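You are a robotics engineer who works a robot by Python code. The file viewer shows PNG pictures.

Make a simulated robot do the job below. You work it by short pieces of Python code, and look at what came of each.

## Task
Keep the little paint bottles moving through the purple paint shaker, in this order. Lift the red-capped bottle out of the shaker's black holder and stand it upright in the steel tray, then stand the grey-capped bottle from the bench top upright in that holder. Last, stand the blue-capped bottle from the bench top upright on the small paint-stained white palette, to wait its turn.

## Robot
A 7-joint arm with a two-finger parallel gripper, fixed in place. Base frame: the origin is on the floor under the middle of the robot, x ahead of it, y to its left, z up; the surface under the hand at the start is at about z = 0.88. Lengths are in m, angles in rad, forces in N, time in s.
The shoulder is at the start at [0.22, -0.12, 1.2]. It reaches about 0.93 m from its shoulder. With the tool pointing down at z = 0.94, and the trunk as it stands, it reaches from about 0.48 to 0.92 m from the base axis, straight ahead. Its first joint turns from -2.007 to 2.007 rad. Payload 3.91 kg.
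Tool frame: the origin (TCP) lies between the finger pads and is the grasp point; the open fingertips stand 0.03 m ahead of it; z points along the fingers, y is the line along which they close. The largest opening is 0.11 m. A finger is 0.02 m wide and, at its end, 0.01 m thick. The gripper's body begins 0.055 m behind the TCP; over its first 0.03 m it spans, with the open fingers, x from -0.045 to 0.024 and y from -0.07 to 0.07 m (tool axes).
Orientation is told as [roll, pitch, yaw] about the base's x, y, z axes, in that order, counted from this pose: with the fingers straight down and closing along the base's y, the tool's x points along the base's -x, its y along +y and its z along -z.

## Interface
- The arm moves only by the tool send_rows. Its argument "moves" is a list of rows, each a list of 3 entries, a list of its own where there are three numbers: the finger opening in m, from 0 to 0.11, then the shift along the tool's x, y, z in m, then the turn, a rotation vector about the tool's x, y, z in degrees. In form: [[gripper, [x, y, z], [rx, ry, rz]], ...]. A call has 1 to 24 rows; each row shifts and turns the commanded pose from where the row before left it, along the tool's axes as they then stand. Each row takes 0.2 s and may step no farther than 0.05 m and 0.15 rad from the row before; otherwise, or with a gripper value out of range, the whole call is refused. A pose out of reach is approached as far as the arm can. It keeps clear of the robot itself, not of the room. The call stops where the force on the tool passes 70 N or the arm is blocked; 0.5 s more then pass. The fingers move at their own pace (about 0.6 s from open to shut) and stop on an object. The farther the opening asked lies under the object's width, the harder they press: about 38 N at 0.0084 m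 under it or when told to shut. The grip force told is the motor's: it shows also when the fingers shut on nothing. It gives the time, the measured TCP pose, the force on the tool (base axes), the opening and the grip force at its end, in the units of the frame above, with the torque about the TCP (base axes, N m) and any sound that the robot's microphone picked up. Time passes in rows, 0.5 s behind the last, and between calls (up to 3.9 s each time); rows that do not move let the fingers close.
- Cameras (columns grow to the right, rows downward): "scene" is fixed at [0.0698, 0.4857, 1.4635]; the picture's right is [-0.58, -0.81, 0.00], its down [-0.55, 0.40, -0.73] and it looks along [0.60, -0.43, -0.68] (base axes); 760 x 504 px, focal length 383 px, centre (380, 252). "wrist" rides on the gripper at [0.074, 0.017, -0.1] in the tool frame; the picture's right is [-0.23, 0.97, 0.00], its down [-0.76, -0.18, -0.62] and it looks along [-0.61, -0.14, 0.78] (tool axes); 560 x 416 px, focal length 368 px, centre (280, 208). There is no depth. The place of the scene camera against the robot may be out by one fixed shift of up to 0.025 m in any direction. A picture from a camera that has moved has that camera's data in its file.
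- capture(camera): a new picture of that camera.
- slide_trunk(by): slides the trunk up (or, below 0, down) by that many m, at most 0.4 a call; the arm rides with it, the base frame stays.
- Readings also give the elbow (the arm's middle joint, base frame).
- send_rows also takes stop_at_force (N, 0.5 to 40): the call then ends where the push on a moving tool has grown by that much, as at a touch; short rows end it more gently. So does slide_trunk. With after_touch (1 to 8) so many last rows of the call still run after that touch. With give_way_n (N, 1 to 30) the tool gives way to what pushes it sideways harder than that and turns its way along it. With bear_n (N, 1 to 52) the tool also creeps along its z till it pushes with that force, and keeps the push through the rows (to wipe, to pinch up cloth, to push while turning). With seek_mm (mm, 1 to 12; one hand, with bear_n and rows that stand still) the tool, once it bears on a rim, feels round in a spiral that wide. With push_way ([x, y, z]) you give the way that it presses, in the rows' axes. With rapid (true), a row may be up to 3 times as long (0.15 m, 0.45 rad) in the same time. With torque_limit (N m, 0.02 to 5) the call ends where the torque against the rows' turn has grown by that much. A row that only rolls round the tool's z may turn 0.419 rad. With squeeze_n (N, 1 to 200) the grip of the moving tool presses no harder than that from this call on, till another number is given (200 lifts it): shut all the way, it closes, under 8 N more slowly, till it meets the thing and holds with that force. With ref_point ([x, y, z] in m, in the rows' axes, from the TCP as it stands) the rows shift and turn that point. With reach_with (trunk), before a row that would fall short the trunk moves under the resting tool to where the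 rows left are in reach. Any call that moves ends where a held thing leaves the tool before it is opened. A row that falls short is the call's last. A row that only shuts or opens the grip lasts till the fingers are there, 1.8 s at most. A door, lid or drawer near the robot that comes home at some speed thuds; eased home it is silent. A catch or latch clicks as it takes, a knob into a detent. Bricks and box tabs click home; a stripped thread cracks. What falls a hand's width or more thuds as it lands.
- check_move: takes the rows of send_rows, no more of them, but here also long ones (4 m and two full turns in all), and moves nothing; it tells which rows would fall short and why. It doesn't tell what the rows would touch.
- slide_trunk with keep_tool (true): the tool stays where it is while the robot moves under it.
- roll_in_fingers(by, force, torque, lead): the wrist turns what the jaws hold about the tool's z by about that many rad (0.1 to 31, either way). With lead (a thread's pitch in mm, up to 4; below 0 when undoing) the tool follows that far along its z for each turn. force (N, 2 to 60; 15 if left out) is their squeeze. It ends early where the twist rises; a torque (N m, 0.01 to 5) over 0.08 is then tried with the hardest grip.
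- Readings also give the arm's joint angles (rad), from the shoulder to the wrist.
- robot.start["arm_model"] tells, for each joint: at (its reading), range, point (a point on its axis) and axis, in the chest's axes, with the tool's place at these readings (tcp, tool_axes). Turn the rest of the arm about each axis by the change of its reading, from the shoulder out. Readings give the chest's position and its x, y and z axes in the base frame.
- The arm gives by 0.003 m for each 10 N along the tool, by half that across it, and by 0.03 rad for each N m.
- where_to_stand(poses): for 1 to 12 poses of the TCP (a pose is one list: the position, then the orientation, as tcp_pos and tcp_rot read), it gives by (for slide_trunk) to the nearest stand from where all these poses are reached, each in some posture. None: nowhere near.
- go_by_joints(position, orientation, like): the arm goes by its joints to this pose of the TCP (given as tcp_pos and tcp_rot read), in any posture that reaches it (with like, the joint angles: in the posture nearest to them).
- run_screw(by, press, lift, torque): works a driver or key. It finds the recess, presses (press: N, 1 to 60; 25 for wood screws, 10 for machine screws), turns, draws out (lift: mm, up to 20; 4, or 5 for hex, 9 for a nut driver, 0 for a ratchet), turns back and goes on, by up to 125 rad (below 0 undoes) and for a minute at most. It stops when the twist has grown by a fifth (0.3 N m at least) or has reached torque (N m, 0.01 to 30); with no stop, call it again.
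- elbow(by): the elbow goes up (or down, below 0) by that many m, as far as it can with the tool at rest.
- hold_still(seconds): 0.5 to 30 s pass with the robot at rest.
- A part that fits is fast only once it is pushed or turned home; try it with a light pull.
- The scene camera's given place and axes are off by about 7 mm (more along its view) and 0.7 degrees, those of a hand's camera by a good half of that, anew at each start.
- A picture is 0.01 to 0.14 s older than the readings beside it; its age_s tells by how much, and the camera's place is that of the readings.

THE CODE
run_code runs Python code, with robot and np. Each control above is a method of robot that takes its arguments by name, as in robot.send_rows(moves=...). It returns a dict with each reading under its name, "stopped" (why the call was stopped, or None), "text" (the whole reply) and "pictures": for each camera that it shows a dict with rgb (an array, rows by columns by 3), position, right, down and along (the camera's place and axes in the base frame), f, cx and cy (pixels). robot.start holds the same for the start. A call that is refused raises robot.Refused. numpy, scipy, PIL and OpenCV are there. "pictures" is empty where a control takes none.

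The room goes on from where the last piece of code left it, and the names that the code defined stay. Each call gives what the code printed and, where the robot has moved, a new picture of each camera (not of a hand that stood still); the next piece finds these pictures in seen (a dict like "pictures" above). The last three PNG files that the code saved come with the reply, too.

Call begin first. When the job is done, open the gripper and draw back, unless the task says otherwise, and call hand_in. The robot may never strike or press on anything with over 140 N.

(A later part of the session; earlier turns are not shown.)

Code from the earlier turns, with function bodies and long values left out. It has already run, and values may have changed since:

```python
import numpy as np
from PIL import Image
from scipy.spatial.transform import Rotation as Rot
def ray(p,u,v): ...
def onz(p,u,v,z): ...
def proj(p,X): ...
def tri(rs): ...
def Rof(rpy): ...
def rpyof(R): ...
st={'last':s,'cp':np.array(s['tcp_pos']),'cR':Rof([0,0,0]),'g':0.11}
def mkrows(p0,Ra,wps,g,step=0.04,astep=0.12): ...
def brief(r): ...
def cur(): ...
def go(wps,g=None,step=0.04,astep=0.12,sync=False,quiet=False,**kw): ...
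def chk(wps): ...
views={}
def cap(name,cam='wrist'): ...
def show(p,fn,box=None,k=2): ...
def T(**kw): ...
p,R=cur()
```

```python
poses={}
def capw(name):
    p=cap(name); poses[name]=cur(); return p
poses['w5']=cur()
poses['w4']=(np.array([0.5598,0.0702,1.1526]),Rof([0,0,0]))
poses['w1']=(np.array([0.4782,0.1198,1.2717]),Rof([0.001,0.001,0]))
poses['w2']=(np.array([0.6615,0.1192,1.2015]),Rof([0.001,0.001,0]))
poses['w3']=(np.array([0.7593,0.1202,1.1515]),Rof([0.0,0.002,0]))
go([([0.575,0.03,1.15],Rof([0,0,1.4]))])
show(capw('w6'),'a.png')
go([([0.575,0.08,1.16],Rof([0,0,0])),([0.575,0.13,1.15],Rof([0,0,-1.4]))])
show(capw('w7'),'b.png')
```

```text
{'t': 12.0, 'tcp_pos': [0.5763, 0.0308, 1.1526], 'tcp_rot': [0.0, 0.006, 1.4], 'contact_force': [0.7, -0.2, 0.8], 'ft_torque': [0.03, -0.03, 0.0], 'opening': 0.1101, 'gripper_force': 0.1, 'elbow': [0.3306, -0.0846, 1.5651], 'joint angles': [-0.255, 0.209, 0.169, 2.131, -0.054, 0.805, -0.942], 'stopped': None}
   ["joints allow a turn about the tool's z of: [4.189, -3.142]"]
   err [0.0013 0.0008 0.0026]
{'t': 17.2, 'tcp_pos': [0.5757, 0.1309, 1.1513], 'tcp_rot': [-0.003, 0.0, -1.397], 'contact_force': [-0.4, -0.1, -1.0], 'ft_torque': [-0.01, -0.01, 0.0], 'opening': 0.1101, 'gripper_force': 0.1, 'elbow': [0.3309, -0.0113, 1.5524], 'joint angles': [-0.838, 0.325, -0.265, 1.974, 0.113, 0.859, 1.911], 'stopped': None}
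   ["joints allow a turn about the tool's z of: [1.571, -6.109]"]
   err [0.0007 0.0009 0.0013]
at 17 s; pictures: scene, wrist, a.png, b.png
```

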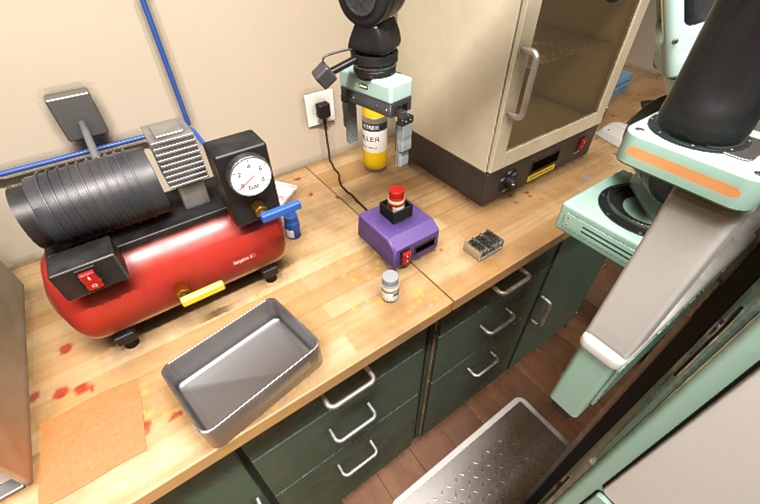

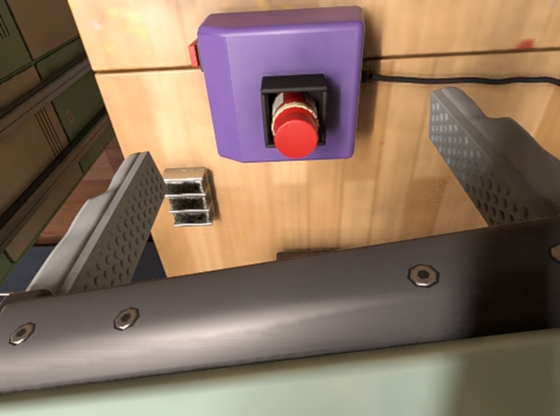

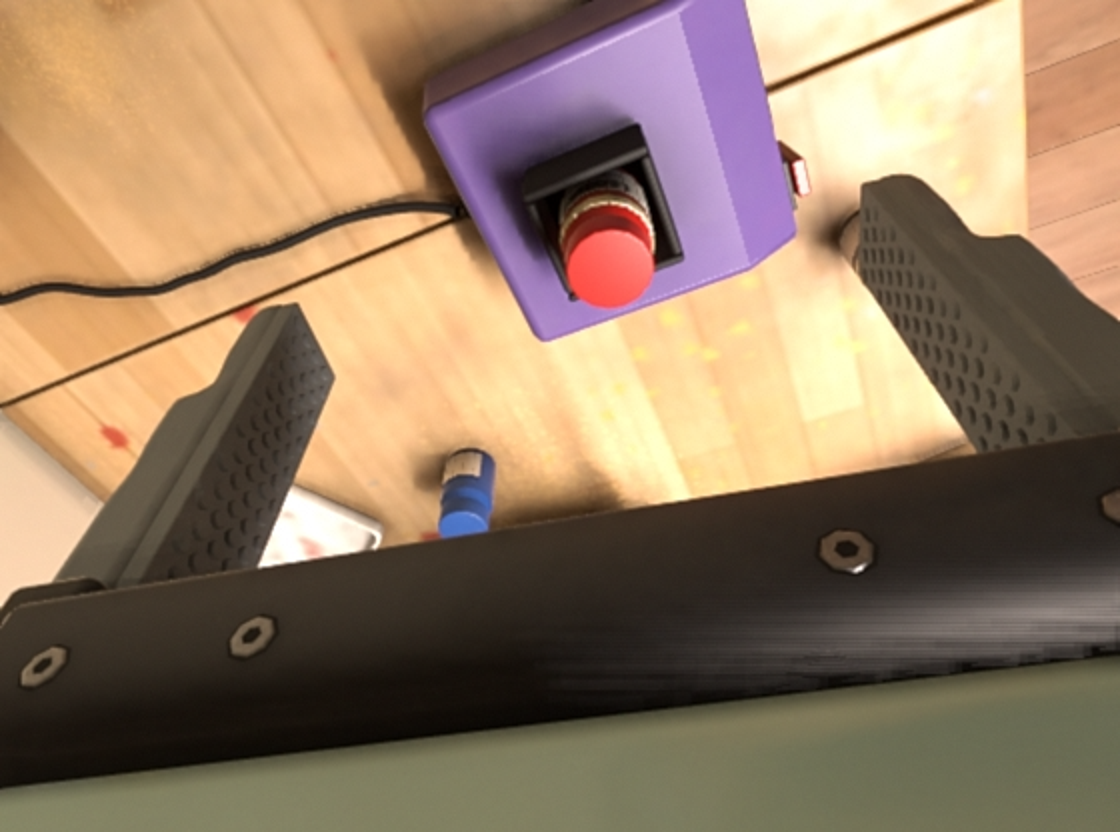

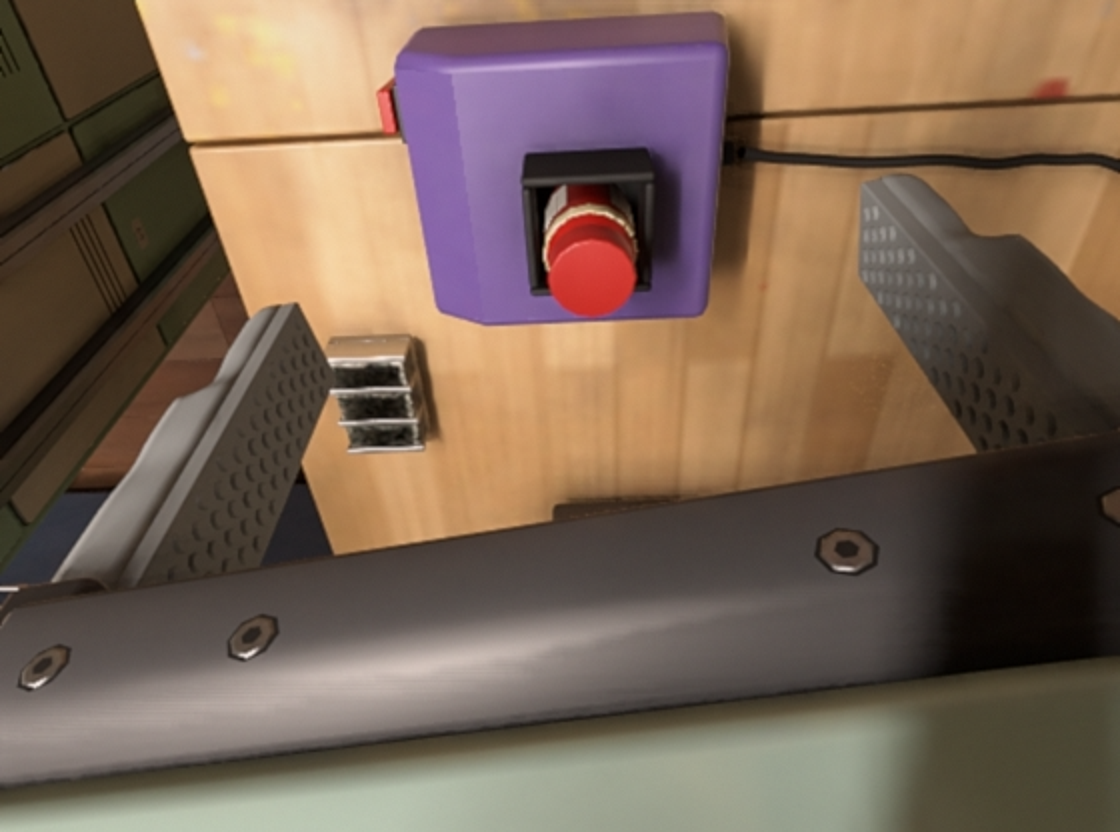

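```python
show(views['w6'],'a.png',(245,50,365,170),9)
show(views['w7'],'b.png',(235,55,355,175),9)
show(views['w1'],'c.png',(225,75,315,165),12)
```

```text
at 17 s; pictures: a.png, b.png, c.png
```

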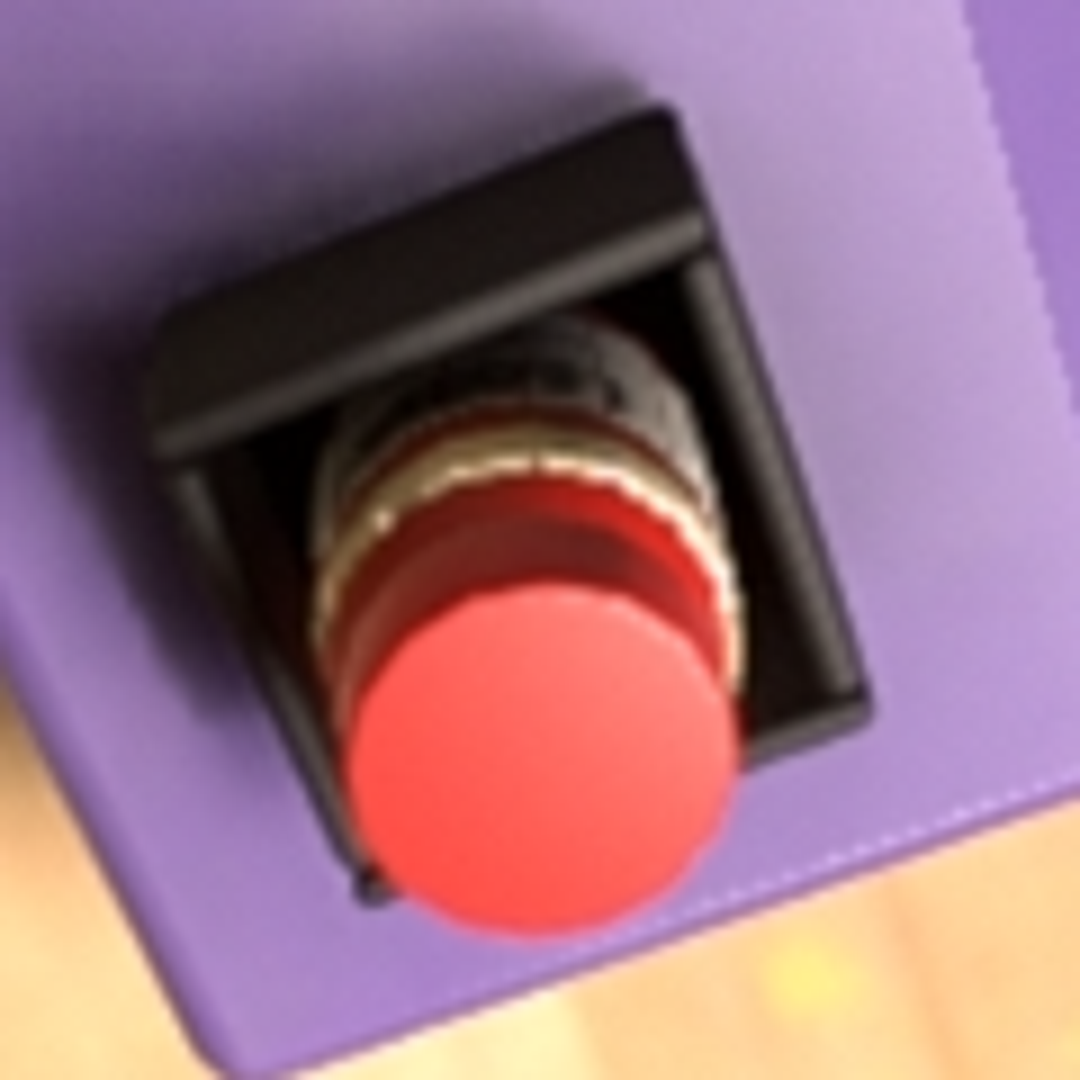

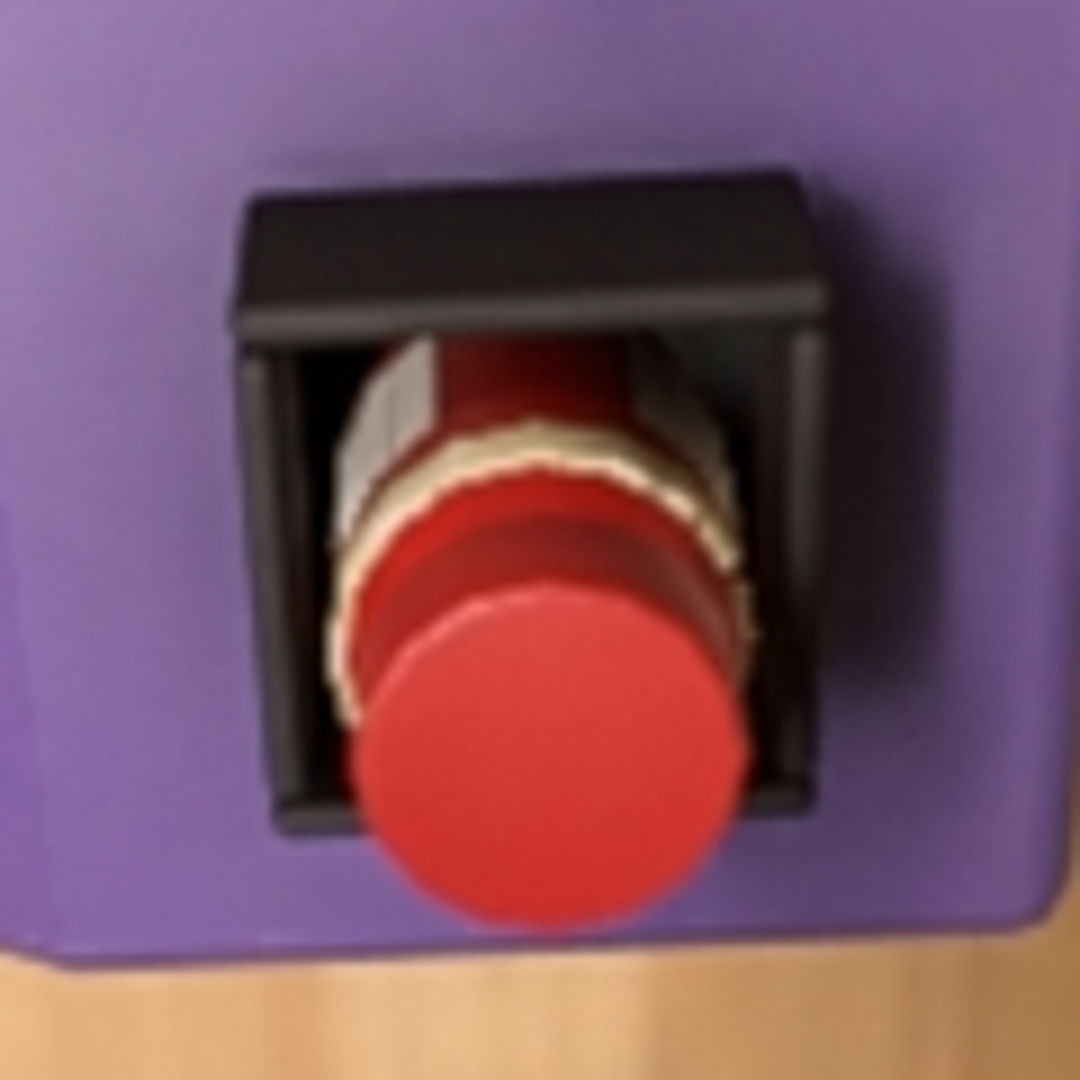

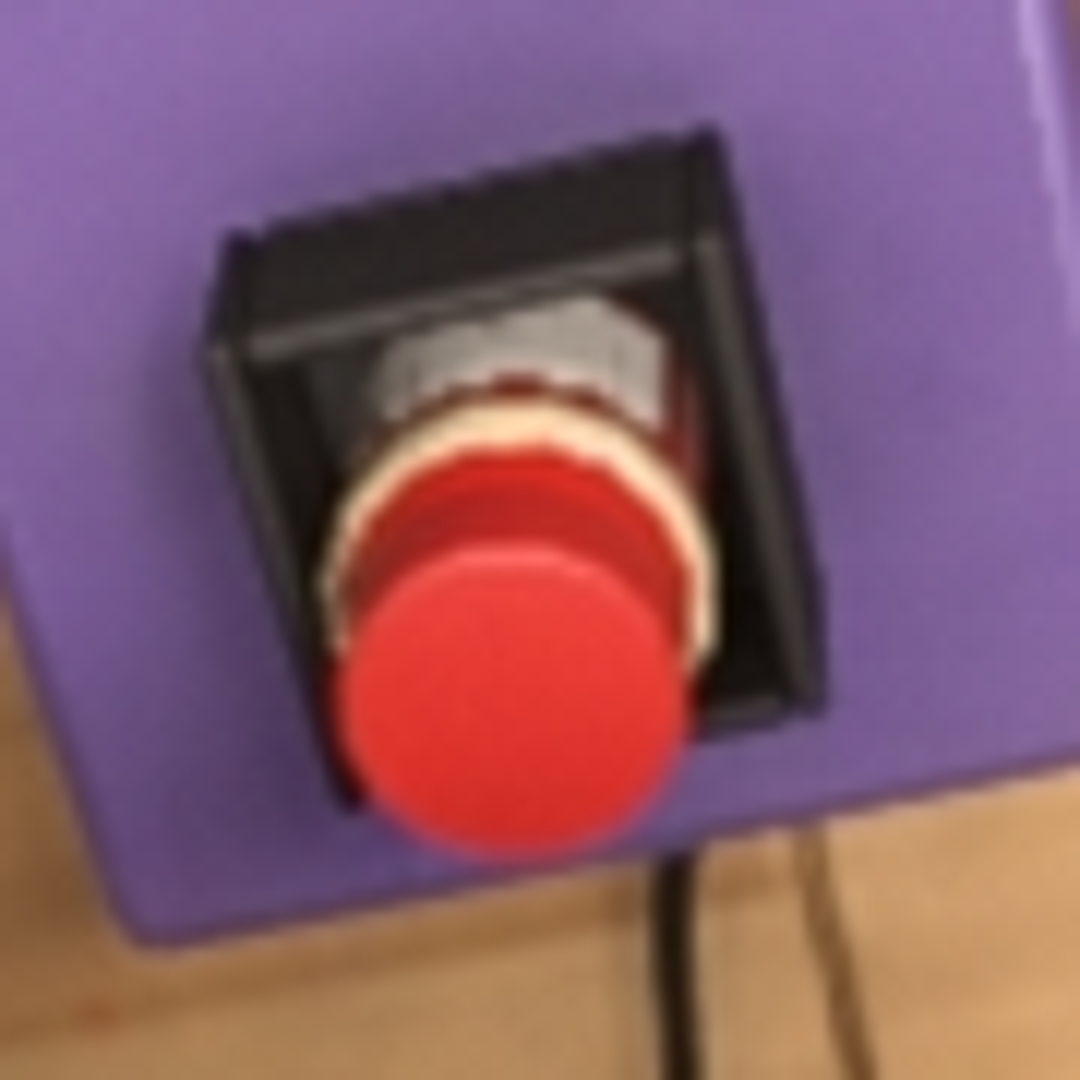

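```python
from scipy.optimize import least_squares
Z={'w4':(245,10,9),'w5':(260,105,9),'w6':(245,50,9),'w7':(235,55,9),'w1':(225,75,12)}
def uz(k,u,v): a,b,c=Z[k];return (a+u/c,b+v/c)
zo=dict(
 cap=dict(w4=(548.5,743),w5=(560,808),w6=(544.5,760),w7=(552,758.5),w1=(513.5,703.5)),
 NR=dict(w4=(165,350),w5=(185,380),w6=(712,222),w7=(278,835),w1=(208,352)),
 NL=dict(w4=(785,205),w5=(783,262),w6=(872,712),w7=(232,318),w1=(725,235)),
 FL=dict(w4=(858,805),w5=(840,745),w6=(360,905),w7=(828,290),w1=(825,710)),
 FR=dict(w4=(295,920),w5=(300,838),w6=(152,450),w7=(815,805),w1=(342,805)))
obs={n:{k:uz(k,*uv) for k,uv in d.items()} for n,d in zo.items()}
obs.update(spot3=dict(w1=(311,210),w2=(289,135),w3=(269.5,73),w4=(342.5,213),w7=(525,44.5)),
 spot1=dict(w1=(342,227.5),w2=(332,162),w3=(325,110.5),w4=(382,235.5)),
 spot2=dict(w2=(336,212),w3=(330.5,178),w6=(57,218)),
 dot=dict(w4=(243,145.5),w2=(176.5,52.7),w6=(165.5,27),w7=(382,143.5),w1=(233,159.5)))
def corr(p,x):
    C=np.array([p['right'],p['down'],p['along']]).T
    C2=C@Rot.from_rotvec(x[3:6]).as_matrix()
    q=dict(p);q['position']=np.array(p['position'])+C@x[:3];q['right'],q['down'],q['along']=C2.T
    return q
names=list(obs)
X0=np.array([tri([ray(views[k],*uv) for k,uv in obs[n].items()])[0] for n in names])
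def res(z):
    x=z[:6];X=z[6:].reshape(-1,3);r=[]
    for n,P in zip(names,X):
        for k,uv in obs[n].items():
            r+=list((proj(corr(views[k],x),P)-uv)/1.2)
    r+=list(x[:3]/0.004)+list(x[3:]/0.007)
    return np.array(r)
sol=least_squares(res,np.r_[np.zeros(6),X0.ravel()])
xc=sol.x[:6];print(xc,np.sqrt(np.mean(sol.fun**2)),np.sqrt(np.mean(res(np.r_[np.zeros(6),X0.ravel()])**2)))
for n,P,P0 in zip(names,sol.x[6:].reshape(-1,3),X0): print(n,P,P0)
p,R=poses['w5']
for y in (-.055,.055):
  for x in (-.01,.01):
    print(x,y,proj(corr(views['w5'],xc),p+R@np.array([x,y,0.03])))
print('seen (167.5,188) (149,152) (430,137) (431.5,92)')
```

```text
[-0.0031  0.002   0.0007  0.0007  0.0015 -0.0043] 0.569339079701418 1.5732964772011038
cap [0.5798 0.0786 1.0172] [0.58   0.081  1.0142]
NR [0.5552 0.0551 0.985 ] [0.5551 0.0573 0.9818]
NL [0.5557 0.1028 0.9839] [0.5557 0.1055 0.9805]
FL [0.6041 0.1025 0.9835] [0.6047 0.105  0.9801]
FR [0.6038 0.0547 0.9835] [0.6041 0.0567 0.9801]
spot3 [0.8039 0.0943 0.8774] [0.8028 0.0973 0.8794]
spot1 [0.8569 0.1429 0.8766] [0.8558 0.1454 0.8768]
spot2 [0.947  0.1366 0.8736] [0.9535 0.1392 0.8635]
dot [ 0.6798 -0.0064  0.8763] [ 0.6802 -0.005   0.8719]
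-0.01 -0.055 [169.5968 191.2979]
0.01 -0.055 [149.5268 152.0896]
-0.01 0.055 [429.6236 141.0254]
0.01 0.055 [430.9019  92.7275]
seen (167.5,188) (149,152) (430,137) (431.5,92)
at 17 s; pictures: none, as the robot has not moved
```

```python
def V(k): return corr(views[k],xc) if k[0]=='w' else views[k]
def T(**kw): return tri([ray(V(k),u,v) for k,(u,v) in kw.items()])
D=Rof([0,0,0])
chk([([0.50,0.15,1.15],D),([0.44,0.18,1.08],D),([0.46,0.18,0.94],D)])
print(robot.where_to_stand(poses=[[0.46,0.18,0.94,0,0,0],[0.46,0.46,0.94,0,0,0],[0.58,0.08,1.02,0,0,0],[0.737,0.25,0.94,0,0,0],[0.89,0.24,0.95,0,0,0]])['text'])
go([([0.50,0.15,1.15],D),([0.44,0.18,1.08],D)])
show(capw('w8'),'a.png')
go([([0.42,0.30,1.12],D),([0.41,0.45,1.14],D)])
show(capw('w9'),'b.png')
```

```text
every row is in reach
by: None
{'t': 20.7, 'tcp_pos': [0.4409, 0.1833, 1.0824], 'tcp_rot': [-0.001, 0.0, -0.004], 'contact_force': [-0.7, -0.5, 0.9], 'ft_torque': [-0.04, 0.03, -0.01], 'opening': 0.1101, 'gripper_force': 0.0, 'elbow': [0.3155, 0.0032, 1.5494], 'joint angles': [-0.888, 0.325, 0.061, 2.239, -0.038, 0.581, 0.981], 'stopped': None}
   ["joints allow a turn about the tool's z of: [2.793, -5.061]"]
   err [0.0009 0.0033 0.0024]
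{'t': 23.0, 'tcp_pos': [0.4101, 0.4515, 1.1428], 'tcp_rot': [-0.001, 0.0, -0.004], 'contact_force': [0.5, 0.0, 0.1], 'ft_torque': [-0.01, -0.01, 0.0], 'opening': 0.1101, 'gripper_force': 0.0, 'elbow': [0.3196, 0.1426, 1.4616], 'joint angles': [-1.196, 0.724, 0.096, 1.302, -0.072, 1.121, 1.3], 'stopped': None}
   ["joints allow a turn about the tool's z of: [1.222, -4.887]"]
   err [0.0001 0.0015 0.0028]
at 23 s; pictures: scene, wrist, a.png, b.png
```

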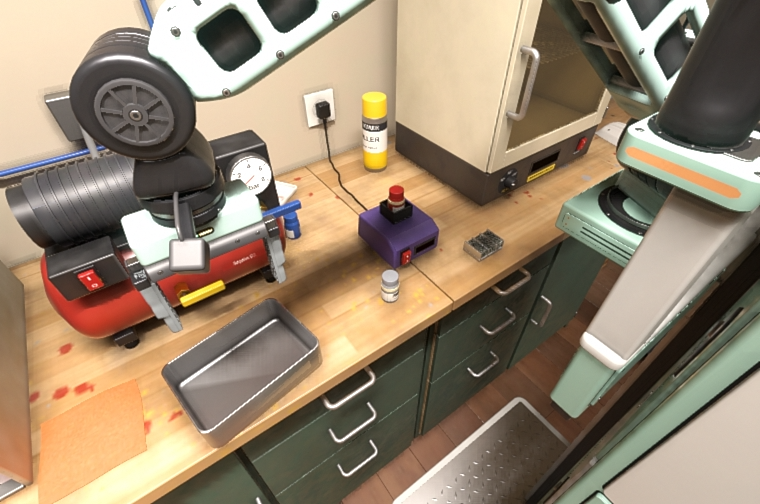

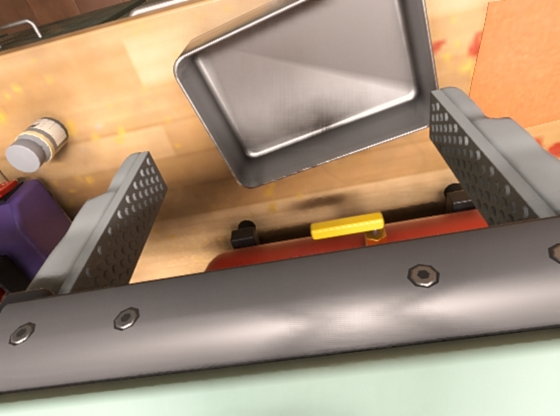

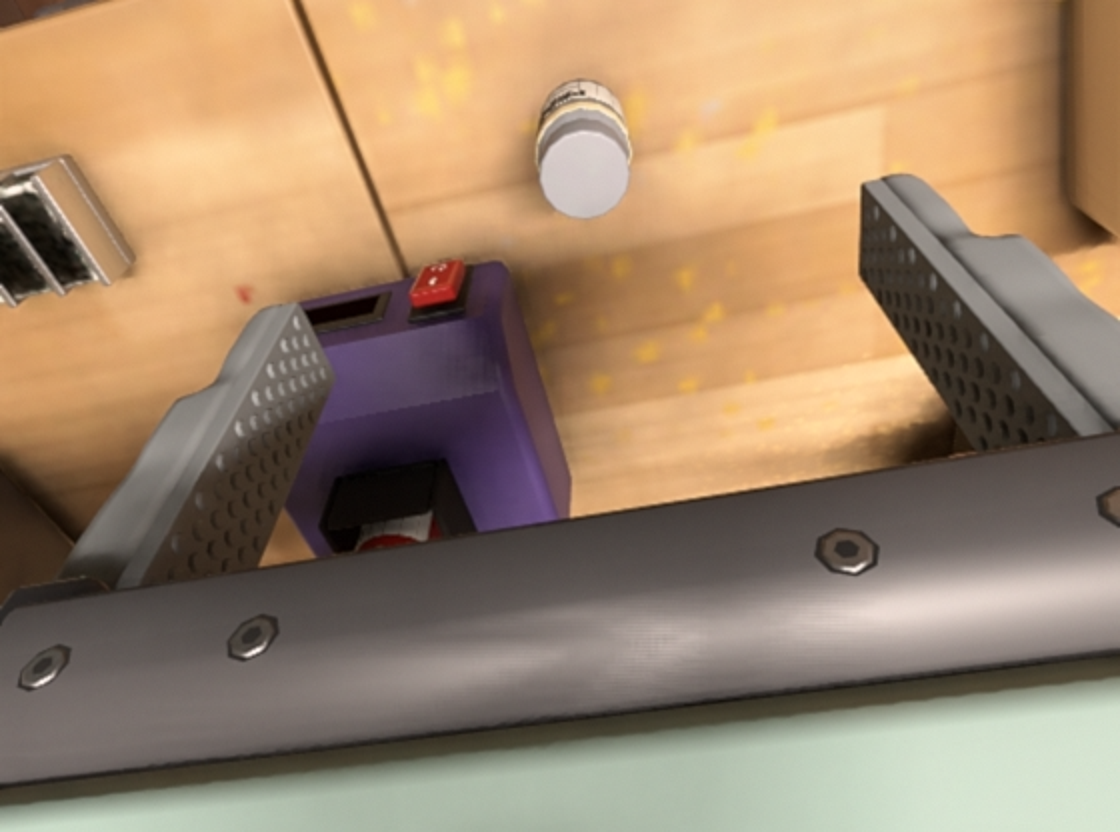

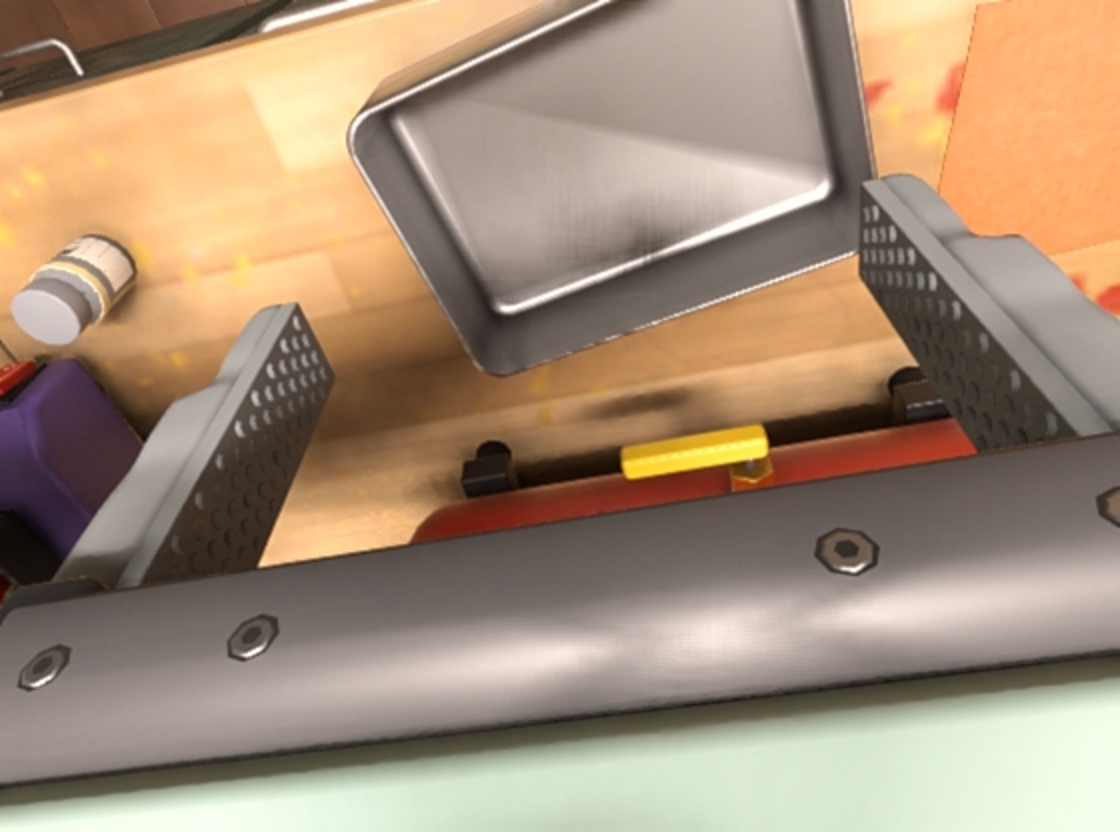

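```python
print('grey',T(w8=(292.3,87.3),w9=(23,158),w0=(31.5,13)))
print('tray corner FR top',T(w9=(247,187),w0=(249,53)))
print('tray corner FR floor',T(w9=(251,154),w0=(251,33)))
print('yellow end',T(w9=(312,231),w0=(313,89)), T(w9=(383,219),w0=(382,75)))
for n,(u,v) in dict(FR=(251,154),FL=(415,95),NR=(195,57)).items(): print('floor',n,onz(V('w9'),u,v,.88))
for n,(u,v) in dict(FR=(247,187),NR=(175,65)).items(): print('rim',n,onz(V('w9'),u,v,.93))
print('blue',T(w1=(412,179),w2=(431,68)))
for n,(u,v) in dict(L=(349,143),far=(399,192),near=(460,50),R=(508,115)).items(): print('pal',n,onz(V('w3'),u,v,.886))
print('pal L',T(w1=(357,244),w2=(351,188),w3=(349,143)),'near',T(w1=(420,202),w3=(460,50),w6=(191,265)))
for P in [[0.46,0.18,0.94,0,0,0],[0.46,0.46,0.94,0,0,0],[0.58,0.08,1.02,0,0,0],[0.737,0.25,0.94,0,0,0],[0.89,0.24,0.95,0,0,0],[0.87,0.23,0.95,0,0,0],[0.89,0.24,0.95,0,-0.3,0]]:
    print(P,robot.where_to_stand(poses=[P])['text'])
show(views['w9'],'a.png',(0,100,90,190),11)
```

```text
grey (array([0.4602, 0.1823, 0.9335]), [0.0011, 0.003, 0.0036])
tray corner FR top (array([0.544 , 0.3803, 0.929 ]), [0.0018, 0.0018])
tray corner FR floor (array([0.5381, 0.3813, 0.8722]), [0.0008, 0.0008])
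yellow end (array([0.58  , 0.4391, 0.9724]), [0.0016, 0.0016]) (array([0.5827, 0.5075, 0.9692]), [0.001, 0.001])
floor FR [0.5336 0.3823 0.88  ]
floor FL [0.5053 0.5613 0.88  ]
floor NR [0.4209 0.3595 0.88  ]
rim FR [0.5429 0.3788 0.93  ]
rim NR [0.4116 0.3555 0.93  ]
blue (array([0.7374, 0.2505, 0.9311]), [0.0001, 0.0001])
pal L [0.8959 0.164  0.886 ]
pal far [0.9764 0.2162 0.886 ]
pal near [0.8211 0.2767 0.886 ]
pal R [0.9001 0.3306 0.886 ]
pal L (array([0.8985, 0.1634, 0.8833]), [0.0012, 0.0025, 0.0013]) near (array([0.8223, 0.2762, 0.8843]), [0.0006, 0.0013, 0.0008])
[0.46, 0.18, 0.94, 0, 0, 0] by: 0.0
[0.46, 0.46, 0.94, 0, 0, 0] by: 0.0
[0.58, 0.08, 1.02, 0, 0, 0] by: 0.0
[0.737, 0.25, 0.94, 0, 0, 0] by: 0.0
[0.89, 0.24, 0.95, 0, 0, 0] by: None
[0.87, 0.23, 0.95, 0, 0, 0] by: None
[0.89, 0.24, 0.95, 0, -0.3, 0] by: None
at 23 s; pictures: scene, wrist, a.png
```

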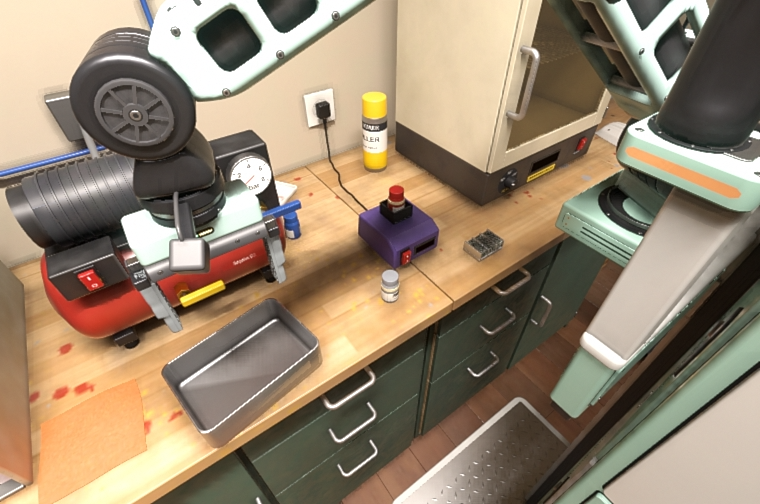

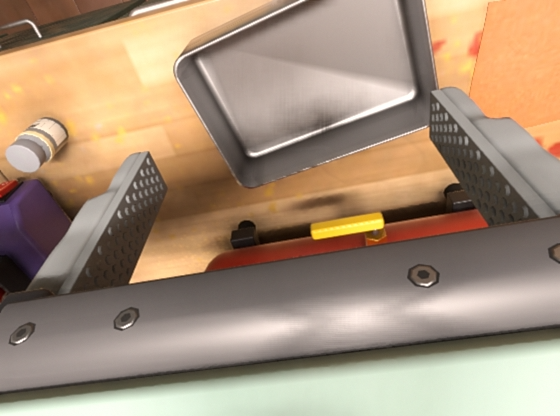

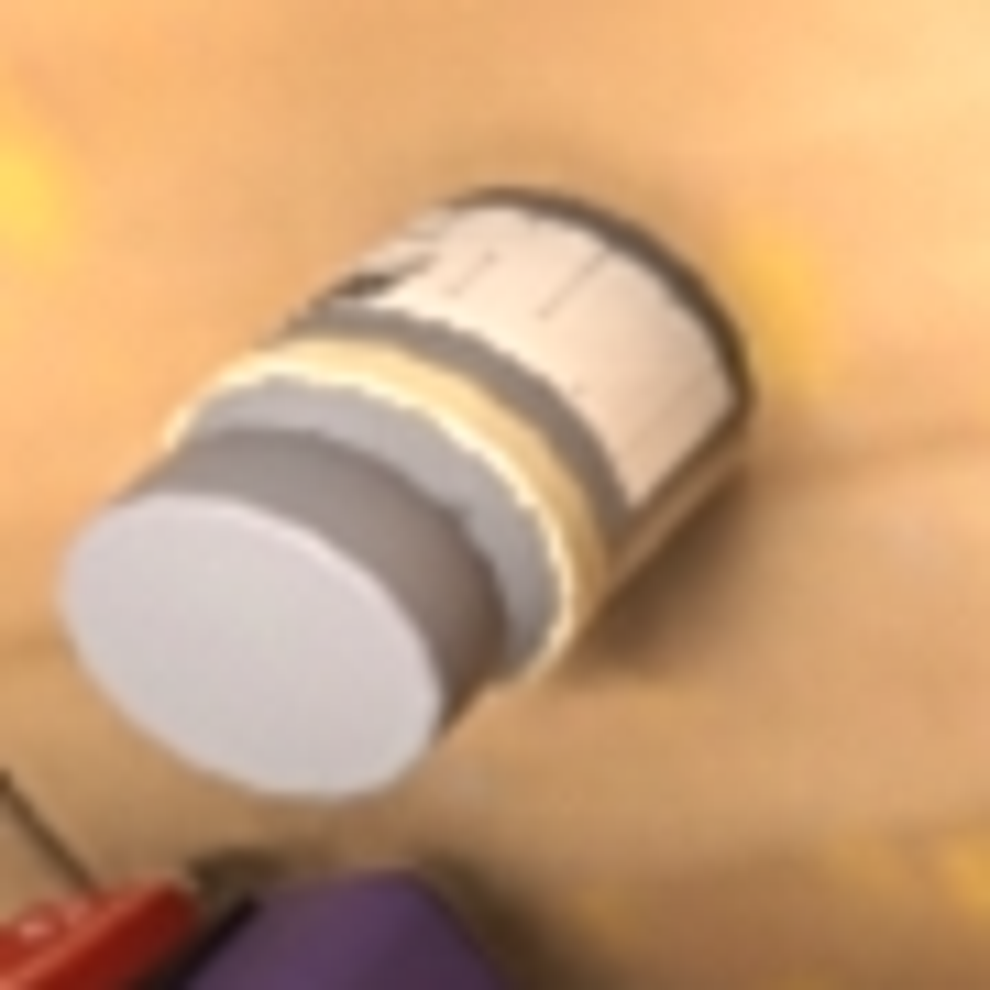

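```python
from PIL import ImageDraw
def overlay(k,fn,box,sc,circles=(),pts=()):
    p=V(k);im=Image.fromarray(p['rgb']).crop(box);im=im.resize((int(im.width*sc),int(im.height*sc)),Image.BICUBIC);d=ImageDraw.Draw(im)
    for c,r,col in circles:
        q=[tuple((proj(p,np.array(c)+r*np.array([np.cos(a),np.sin(a),0]))-box[:2])*sc) for a in np.linspace(0,2*np.pi,60)]
        d.line(q,fill=col,width=1)
    for P,col in pts:
        q=(proj(p,P)-box[:2])*sc;d.ellipse([q[0]-3,q[1]-3,q[0]+3,q[1]+3],outline=col)
    im.save(fn)
def bottle(c):
    c=np.array(c);return [(c,.015,'lime'),(c-[0,0,.015],.015,'cyan'),(c-[0,0,.022],.0178,'yellow'),(c-[0,0,.027],.0178,'magenta'),(c-[0,0,.057],.017,'blue')]
G,_=T(w8=(292.3,87.3),w9=(23,158.6));print(G,_)
overlay('w9','a.png',(0,100,90,190),11,bottle(G))
RC=np.array([0.5798,0.0786,1.0172])
overlay('w5','b.png',(260,105,380,225),9,bottle(RC))
overlay('w8','c.png',(240,20,340,120),10,bottle(G))
```

```text
[0.4591 0.1817 0.9375] [0.0005, 0.0005]
at 23 s; pictures: a.png, b.png, c.png
```

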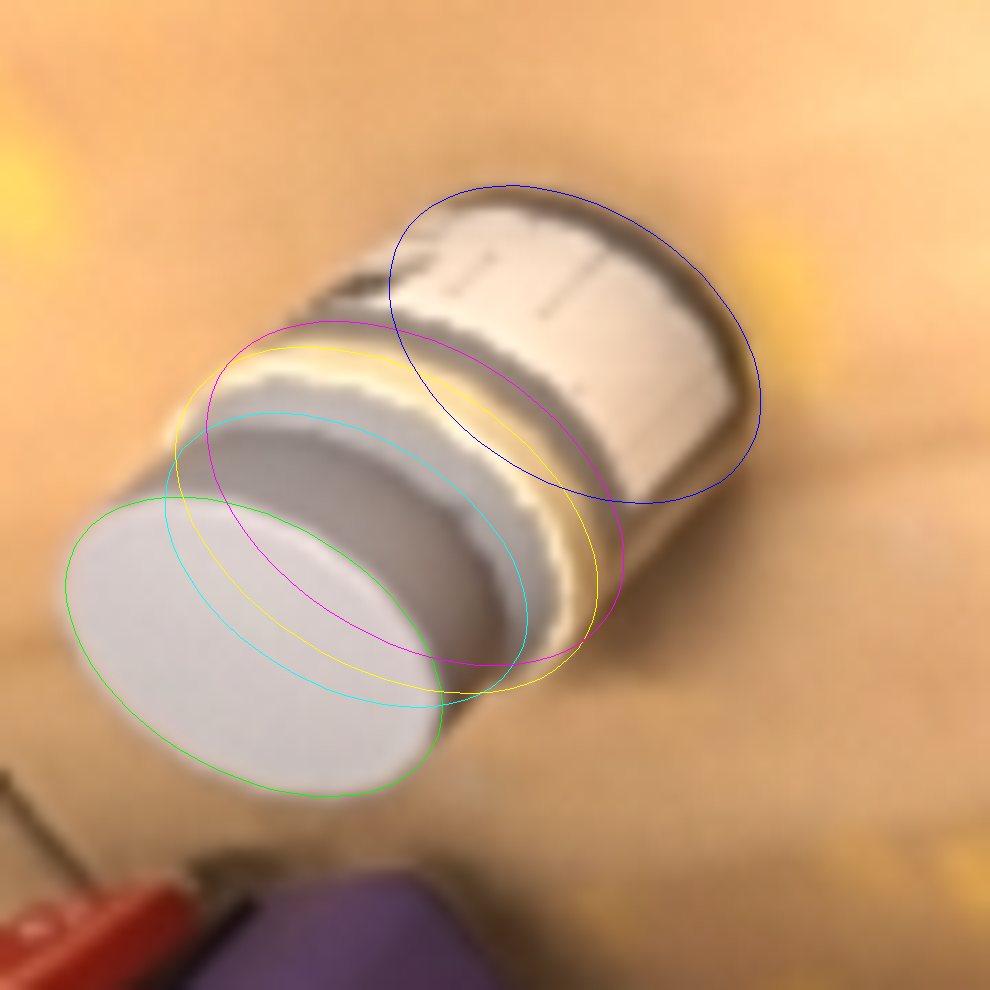

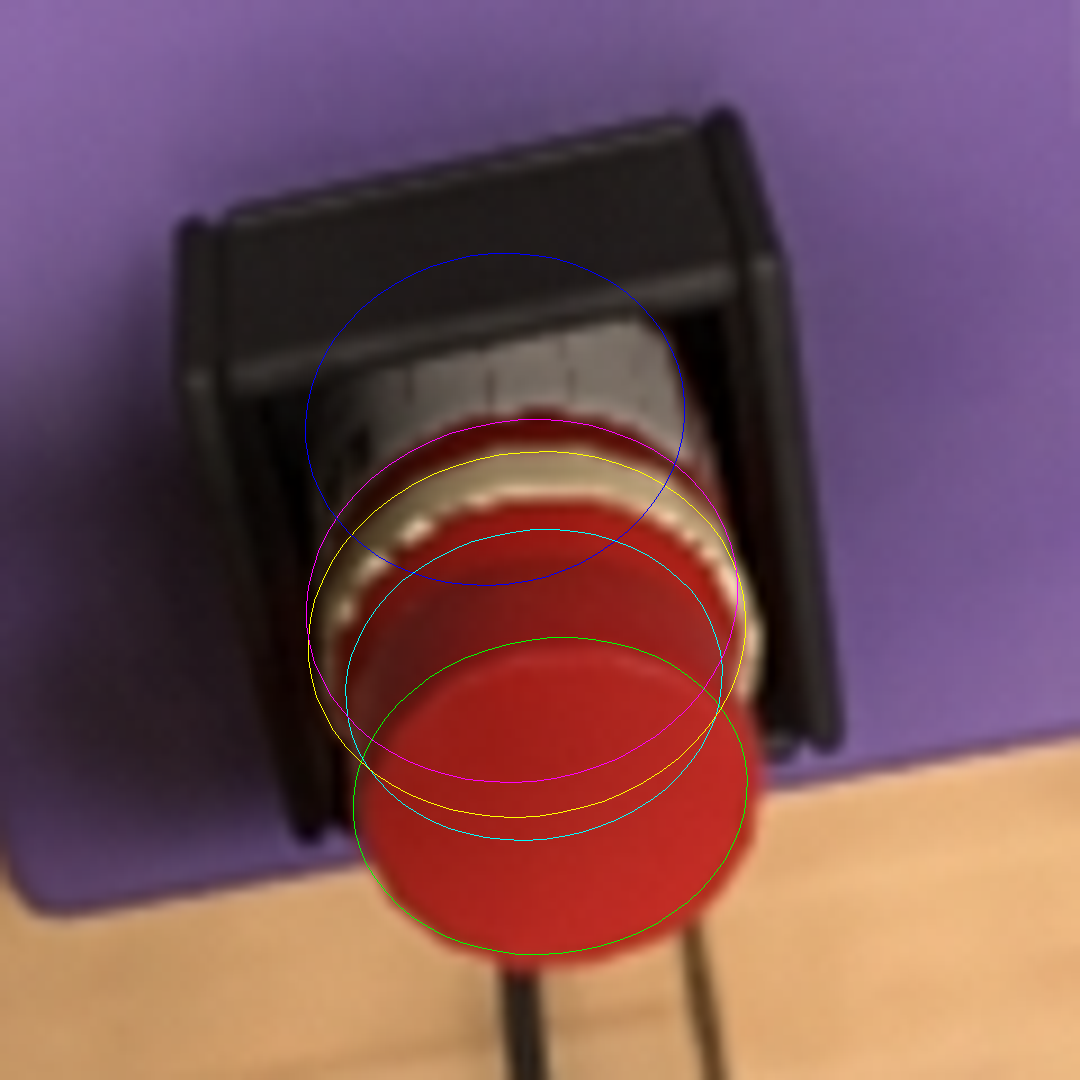

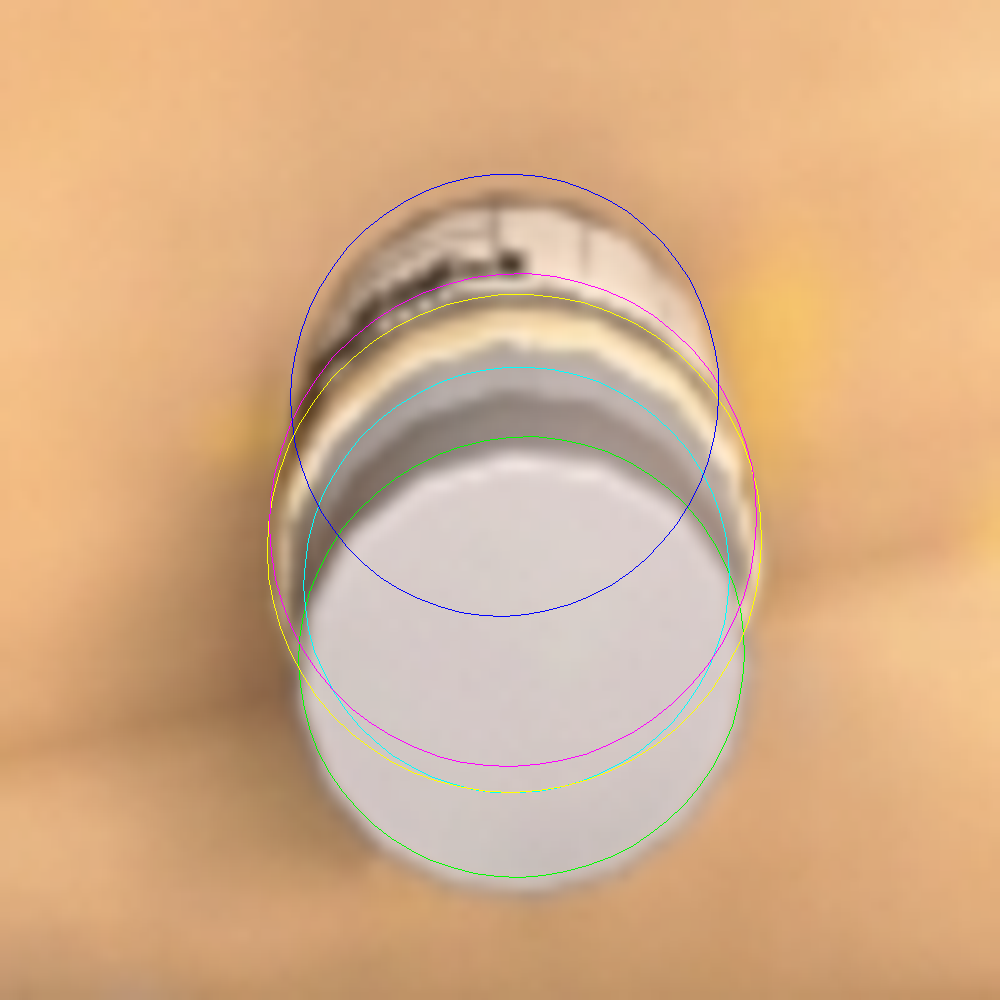

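```python
def fine(P,R,n=2,tol=0.0006,**kw):
    for i in range(n):
        p,Rc=cur()
        if np.linalg.norm(p-P)<tol and Rot.from_matrix(Rc.T@R).magnitude()<0.004: break
        go([(P,R)],sync=True,quiet=True,**kw)
    brief(st['last'])
def bottle(c):
    c=np.array(c);return [(c,.015,'lime'),(c-[0,0,.021],.0175,'yellow'),(c-[0,0,.057],.0165,'blue')]
go([([0.44,0.28,1.14],D),([0.54,0.10,1.12],D),([0.5798,0.0786,1.075],D)],g=0.065)
fine(np.array([0.5798,0.0786,1.075]),D)
capw('w10');overlay('w10','a.png',(180,40,420,280),4,bottle(RC))
```

```text
{'t': 26.1, 'tcp_pos': [0.5791, 0.0781, 1.0777], 'tcp_rot': [-0.001, 0.001, -0.002], 'contact_force': [0.2, 1.1, 0.5], 'ft_torque': [0.0, 0.0, -0.01], 'opening': 0.0653, 'gripper_force': 0.1, 'elbow': [0.3783, -0.0303, 1.5345], 'joint angles': [-0.518, 0.401, -0.019, 2.126, 0.012, 0.616, 0.494], 'stopped': None}
   ["joints allow a turn about the tool's z of: [3.316, -4.538]"]
   err [-0.0007 -0.0005  0.0027]
{'t': 27.2, 'tcp_pos': [0.5786, 0.0808, 1.0765], 'tcp_rot': [0.003, -0.002, 0.003], 'contact_force': [0.7, -0.1, -0.3], 'ft_torque': [-0.02, 0.01, 0.01], 'opening': 0.0653, 'gripper_force': 0.0, 'elbow': [0.3808, -0.0277, 1.5356], 'joint angles': [-0.522, 0.403, -0.014, 2.126, 0.014, 0.611, 0.494], 'stopped': None}
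   ["joints allow a turn about the tool's z of: [3.316, -4.538]"]
at 27 s; pictures: scene, wrist, a.png
```

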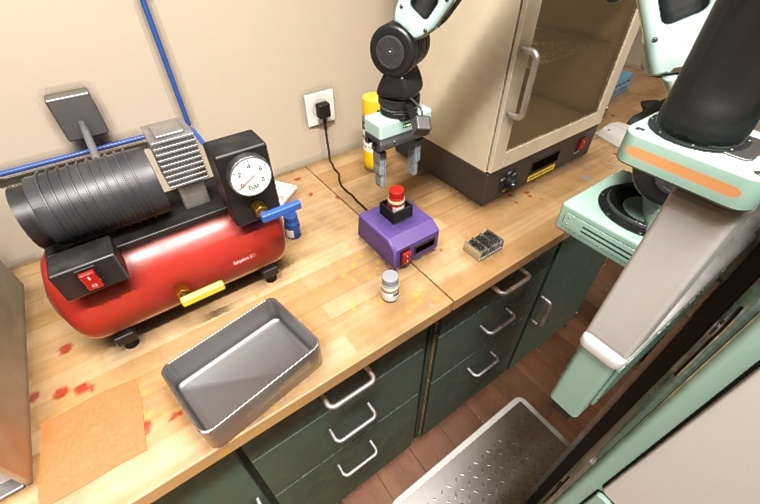

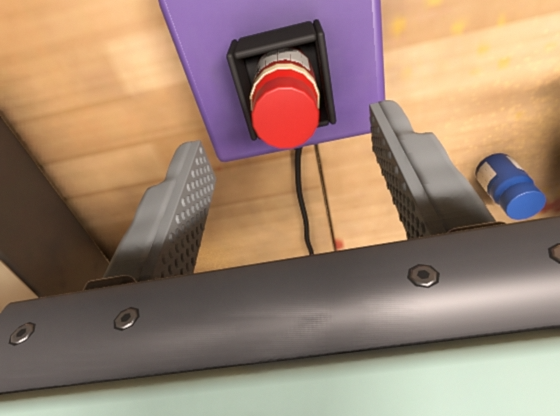

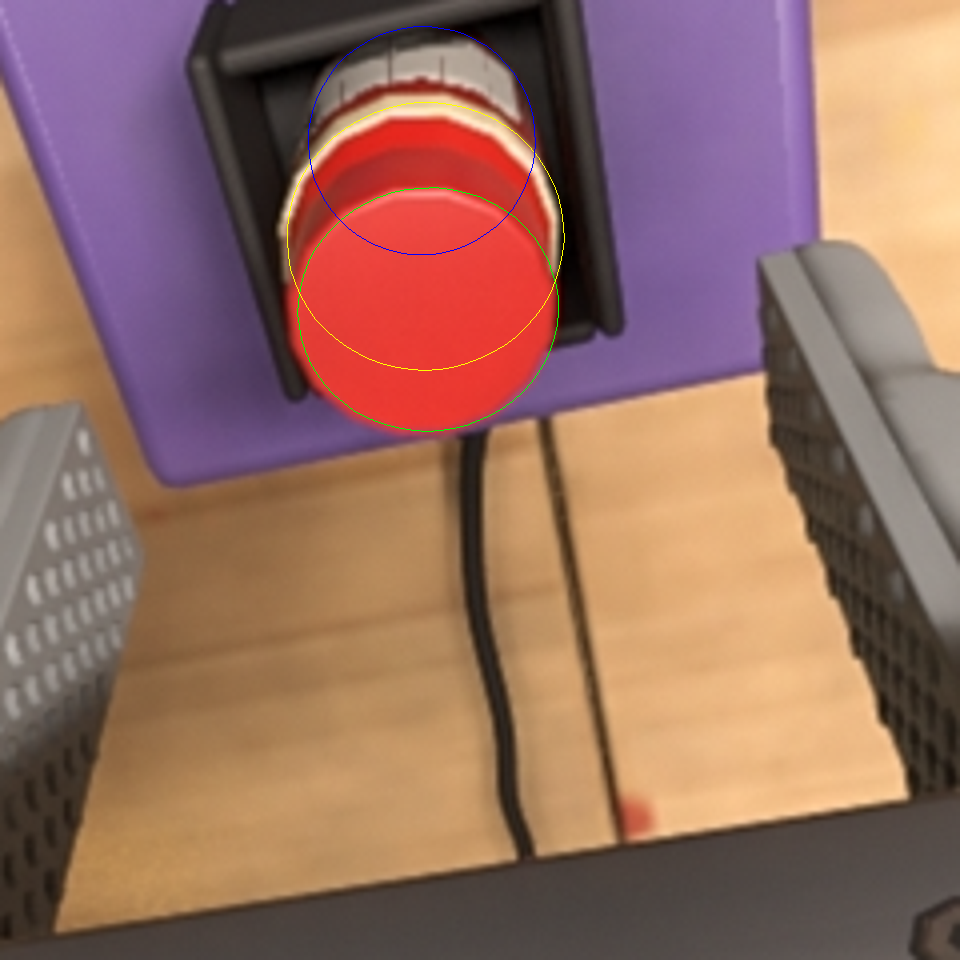

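```python
go([([0.5798,0.0786,1.055],D),([0.5798,0.0786,1.0325],D)],sync=True,step=0.012)
capw('w11');overlay('w11','a.png',(160,40,440,280),4,bottle(RC))
show(cap('s2','scene'),'b.png',(350,130,450,250),9)
```

```text
{'t': 28.4, 'tcp_pos': [0.5804, 0.0799, 1.0319], 'tcp_rot': [0.002, -0.002, 0.003], 'contact_force': [0.1, -0.5, -0.7], 'ft_torque': [0.0, -0.04, 0.03], 'opening': 0.0653, 'gripper_force': 0.0, 'elbow': [0.4088, -0.0139, 1.5204], 'joint angles': [-0.515, 0.499, -0.012, 2.145, 0.016, 0.496, 0.487], 'stopped': None}
   ["joints allow a turn about the tool's z of: [3.491, -4.538]"]
   err [ 0.0006  0.0013 -0.0006]
at 28 s; pictures: scene, wrist, a.png, b.png
```

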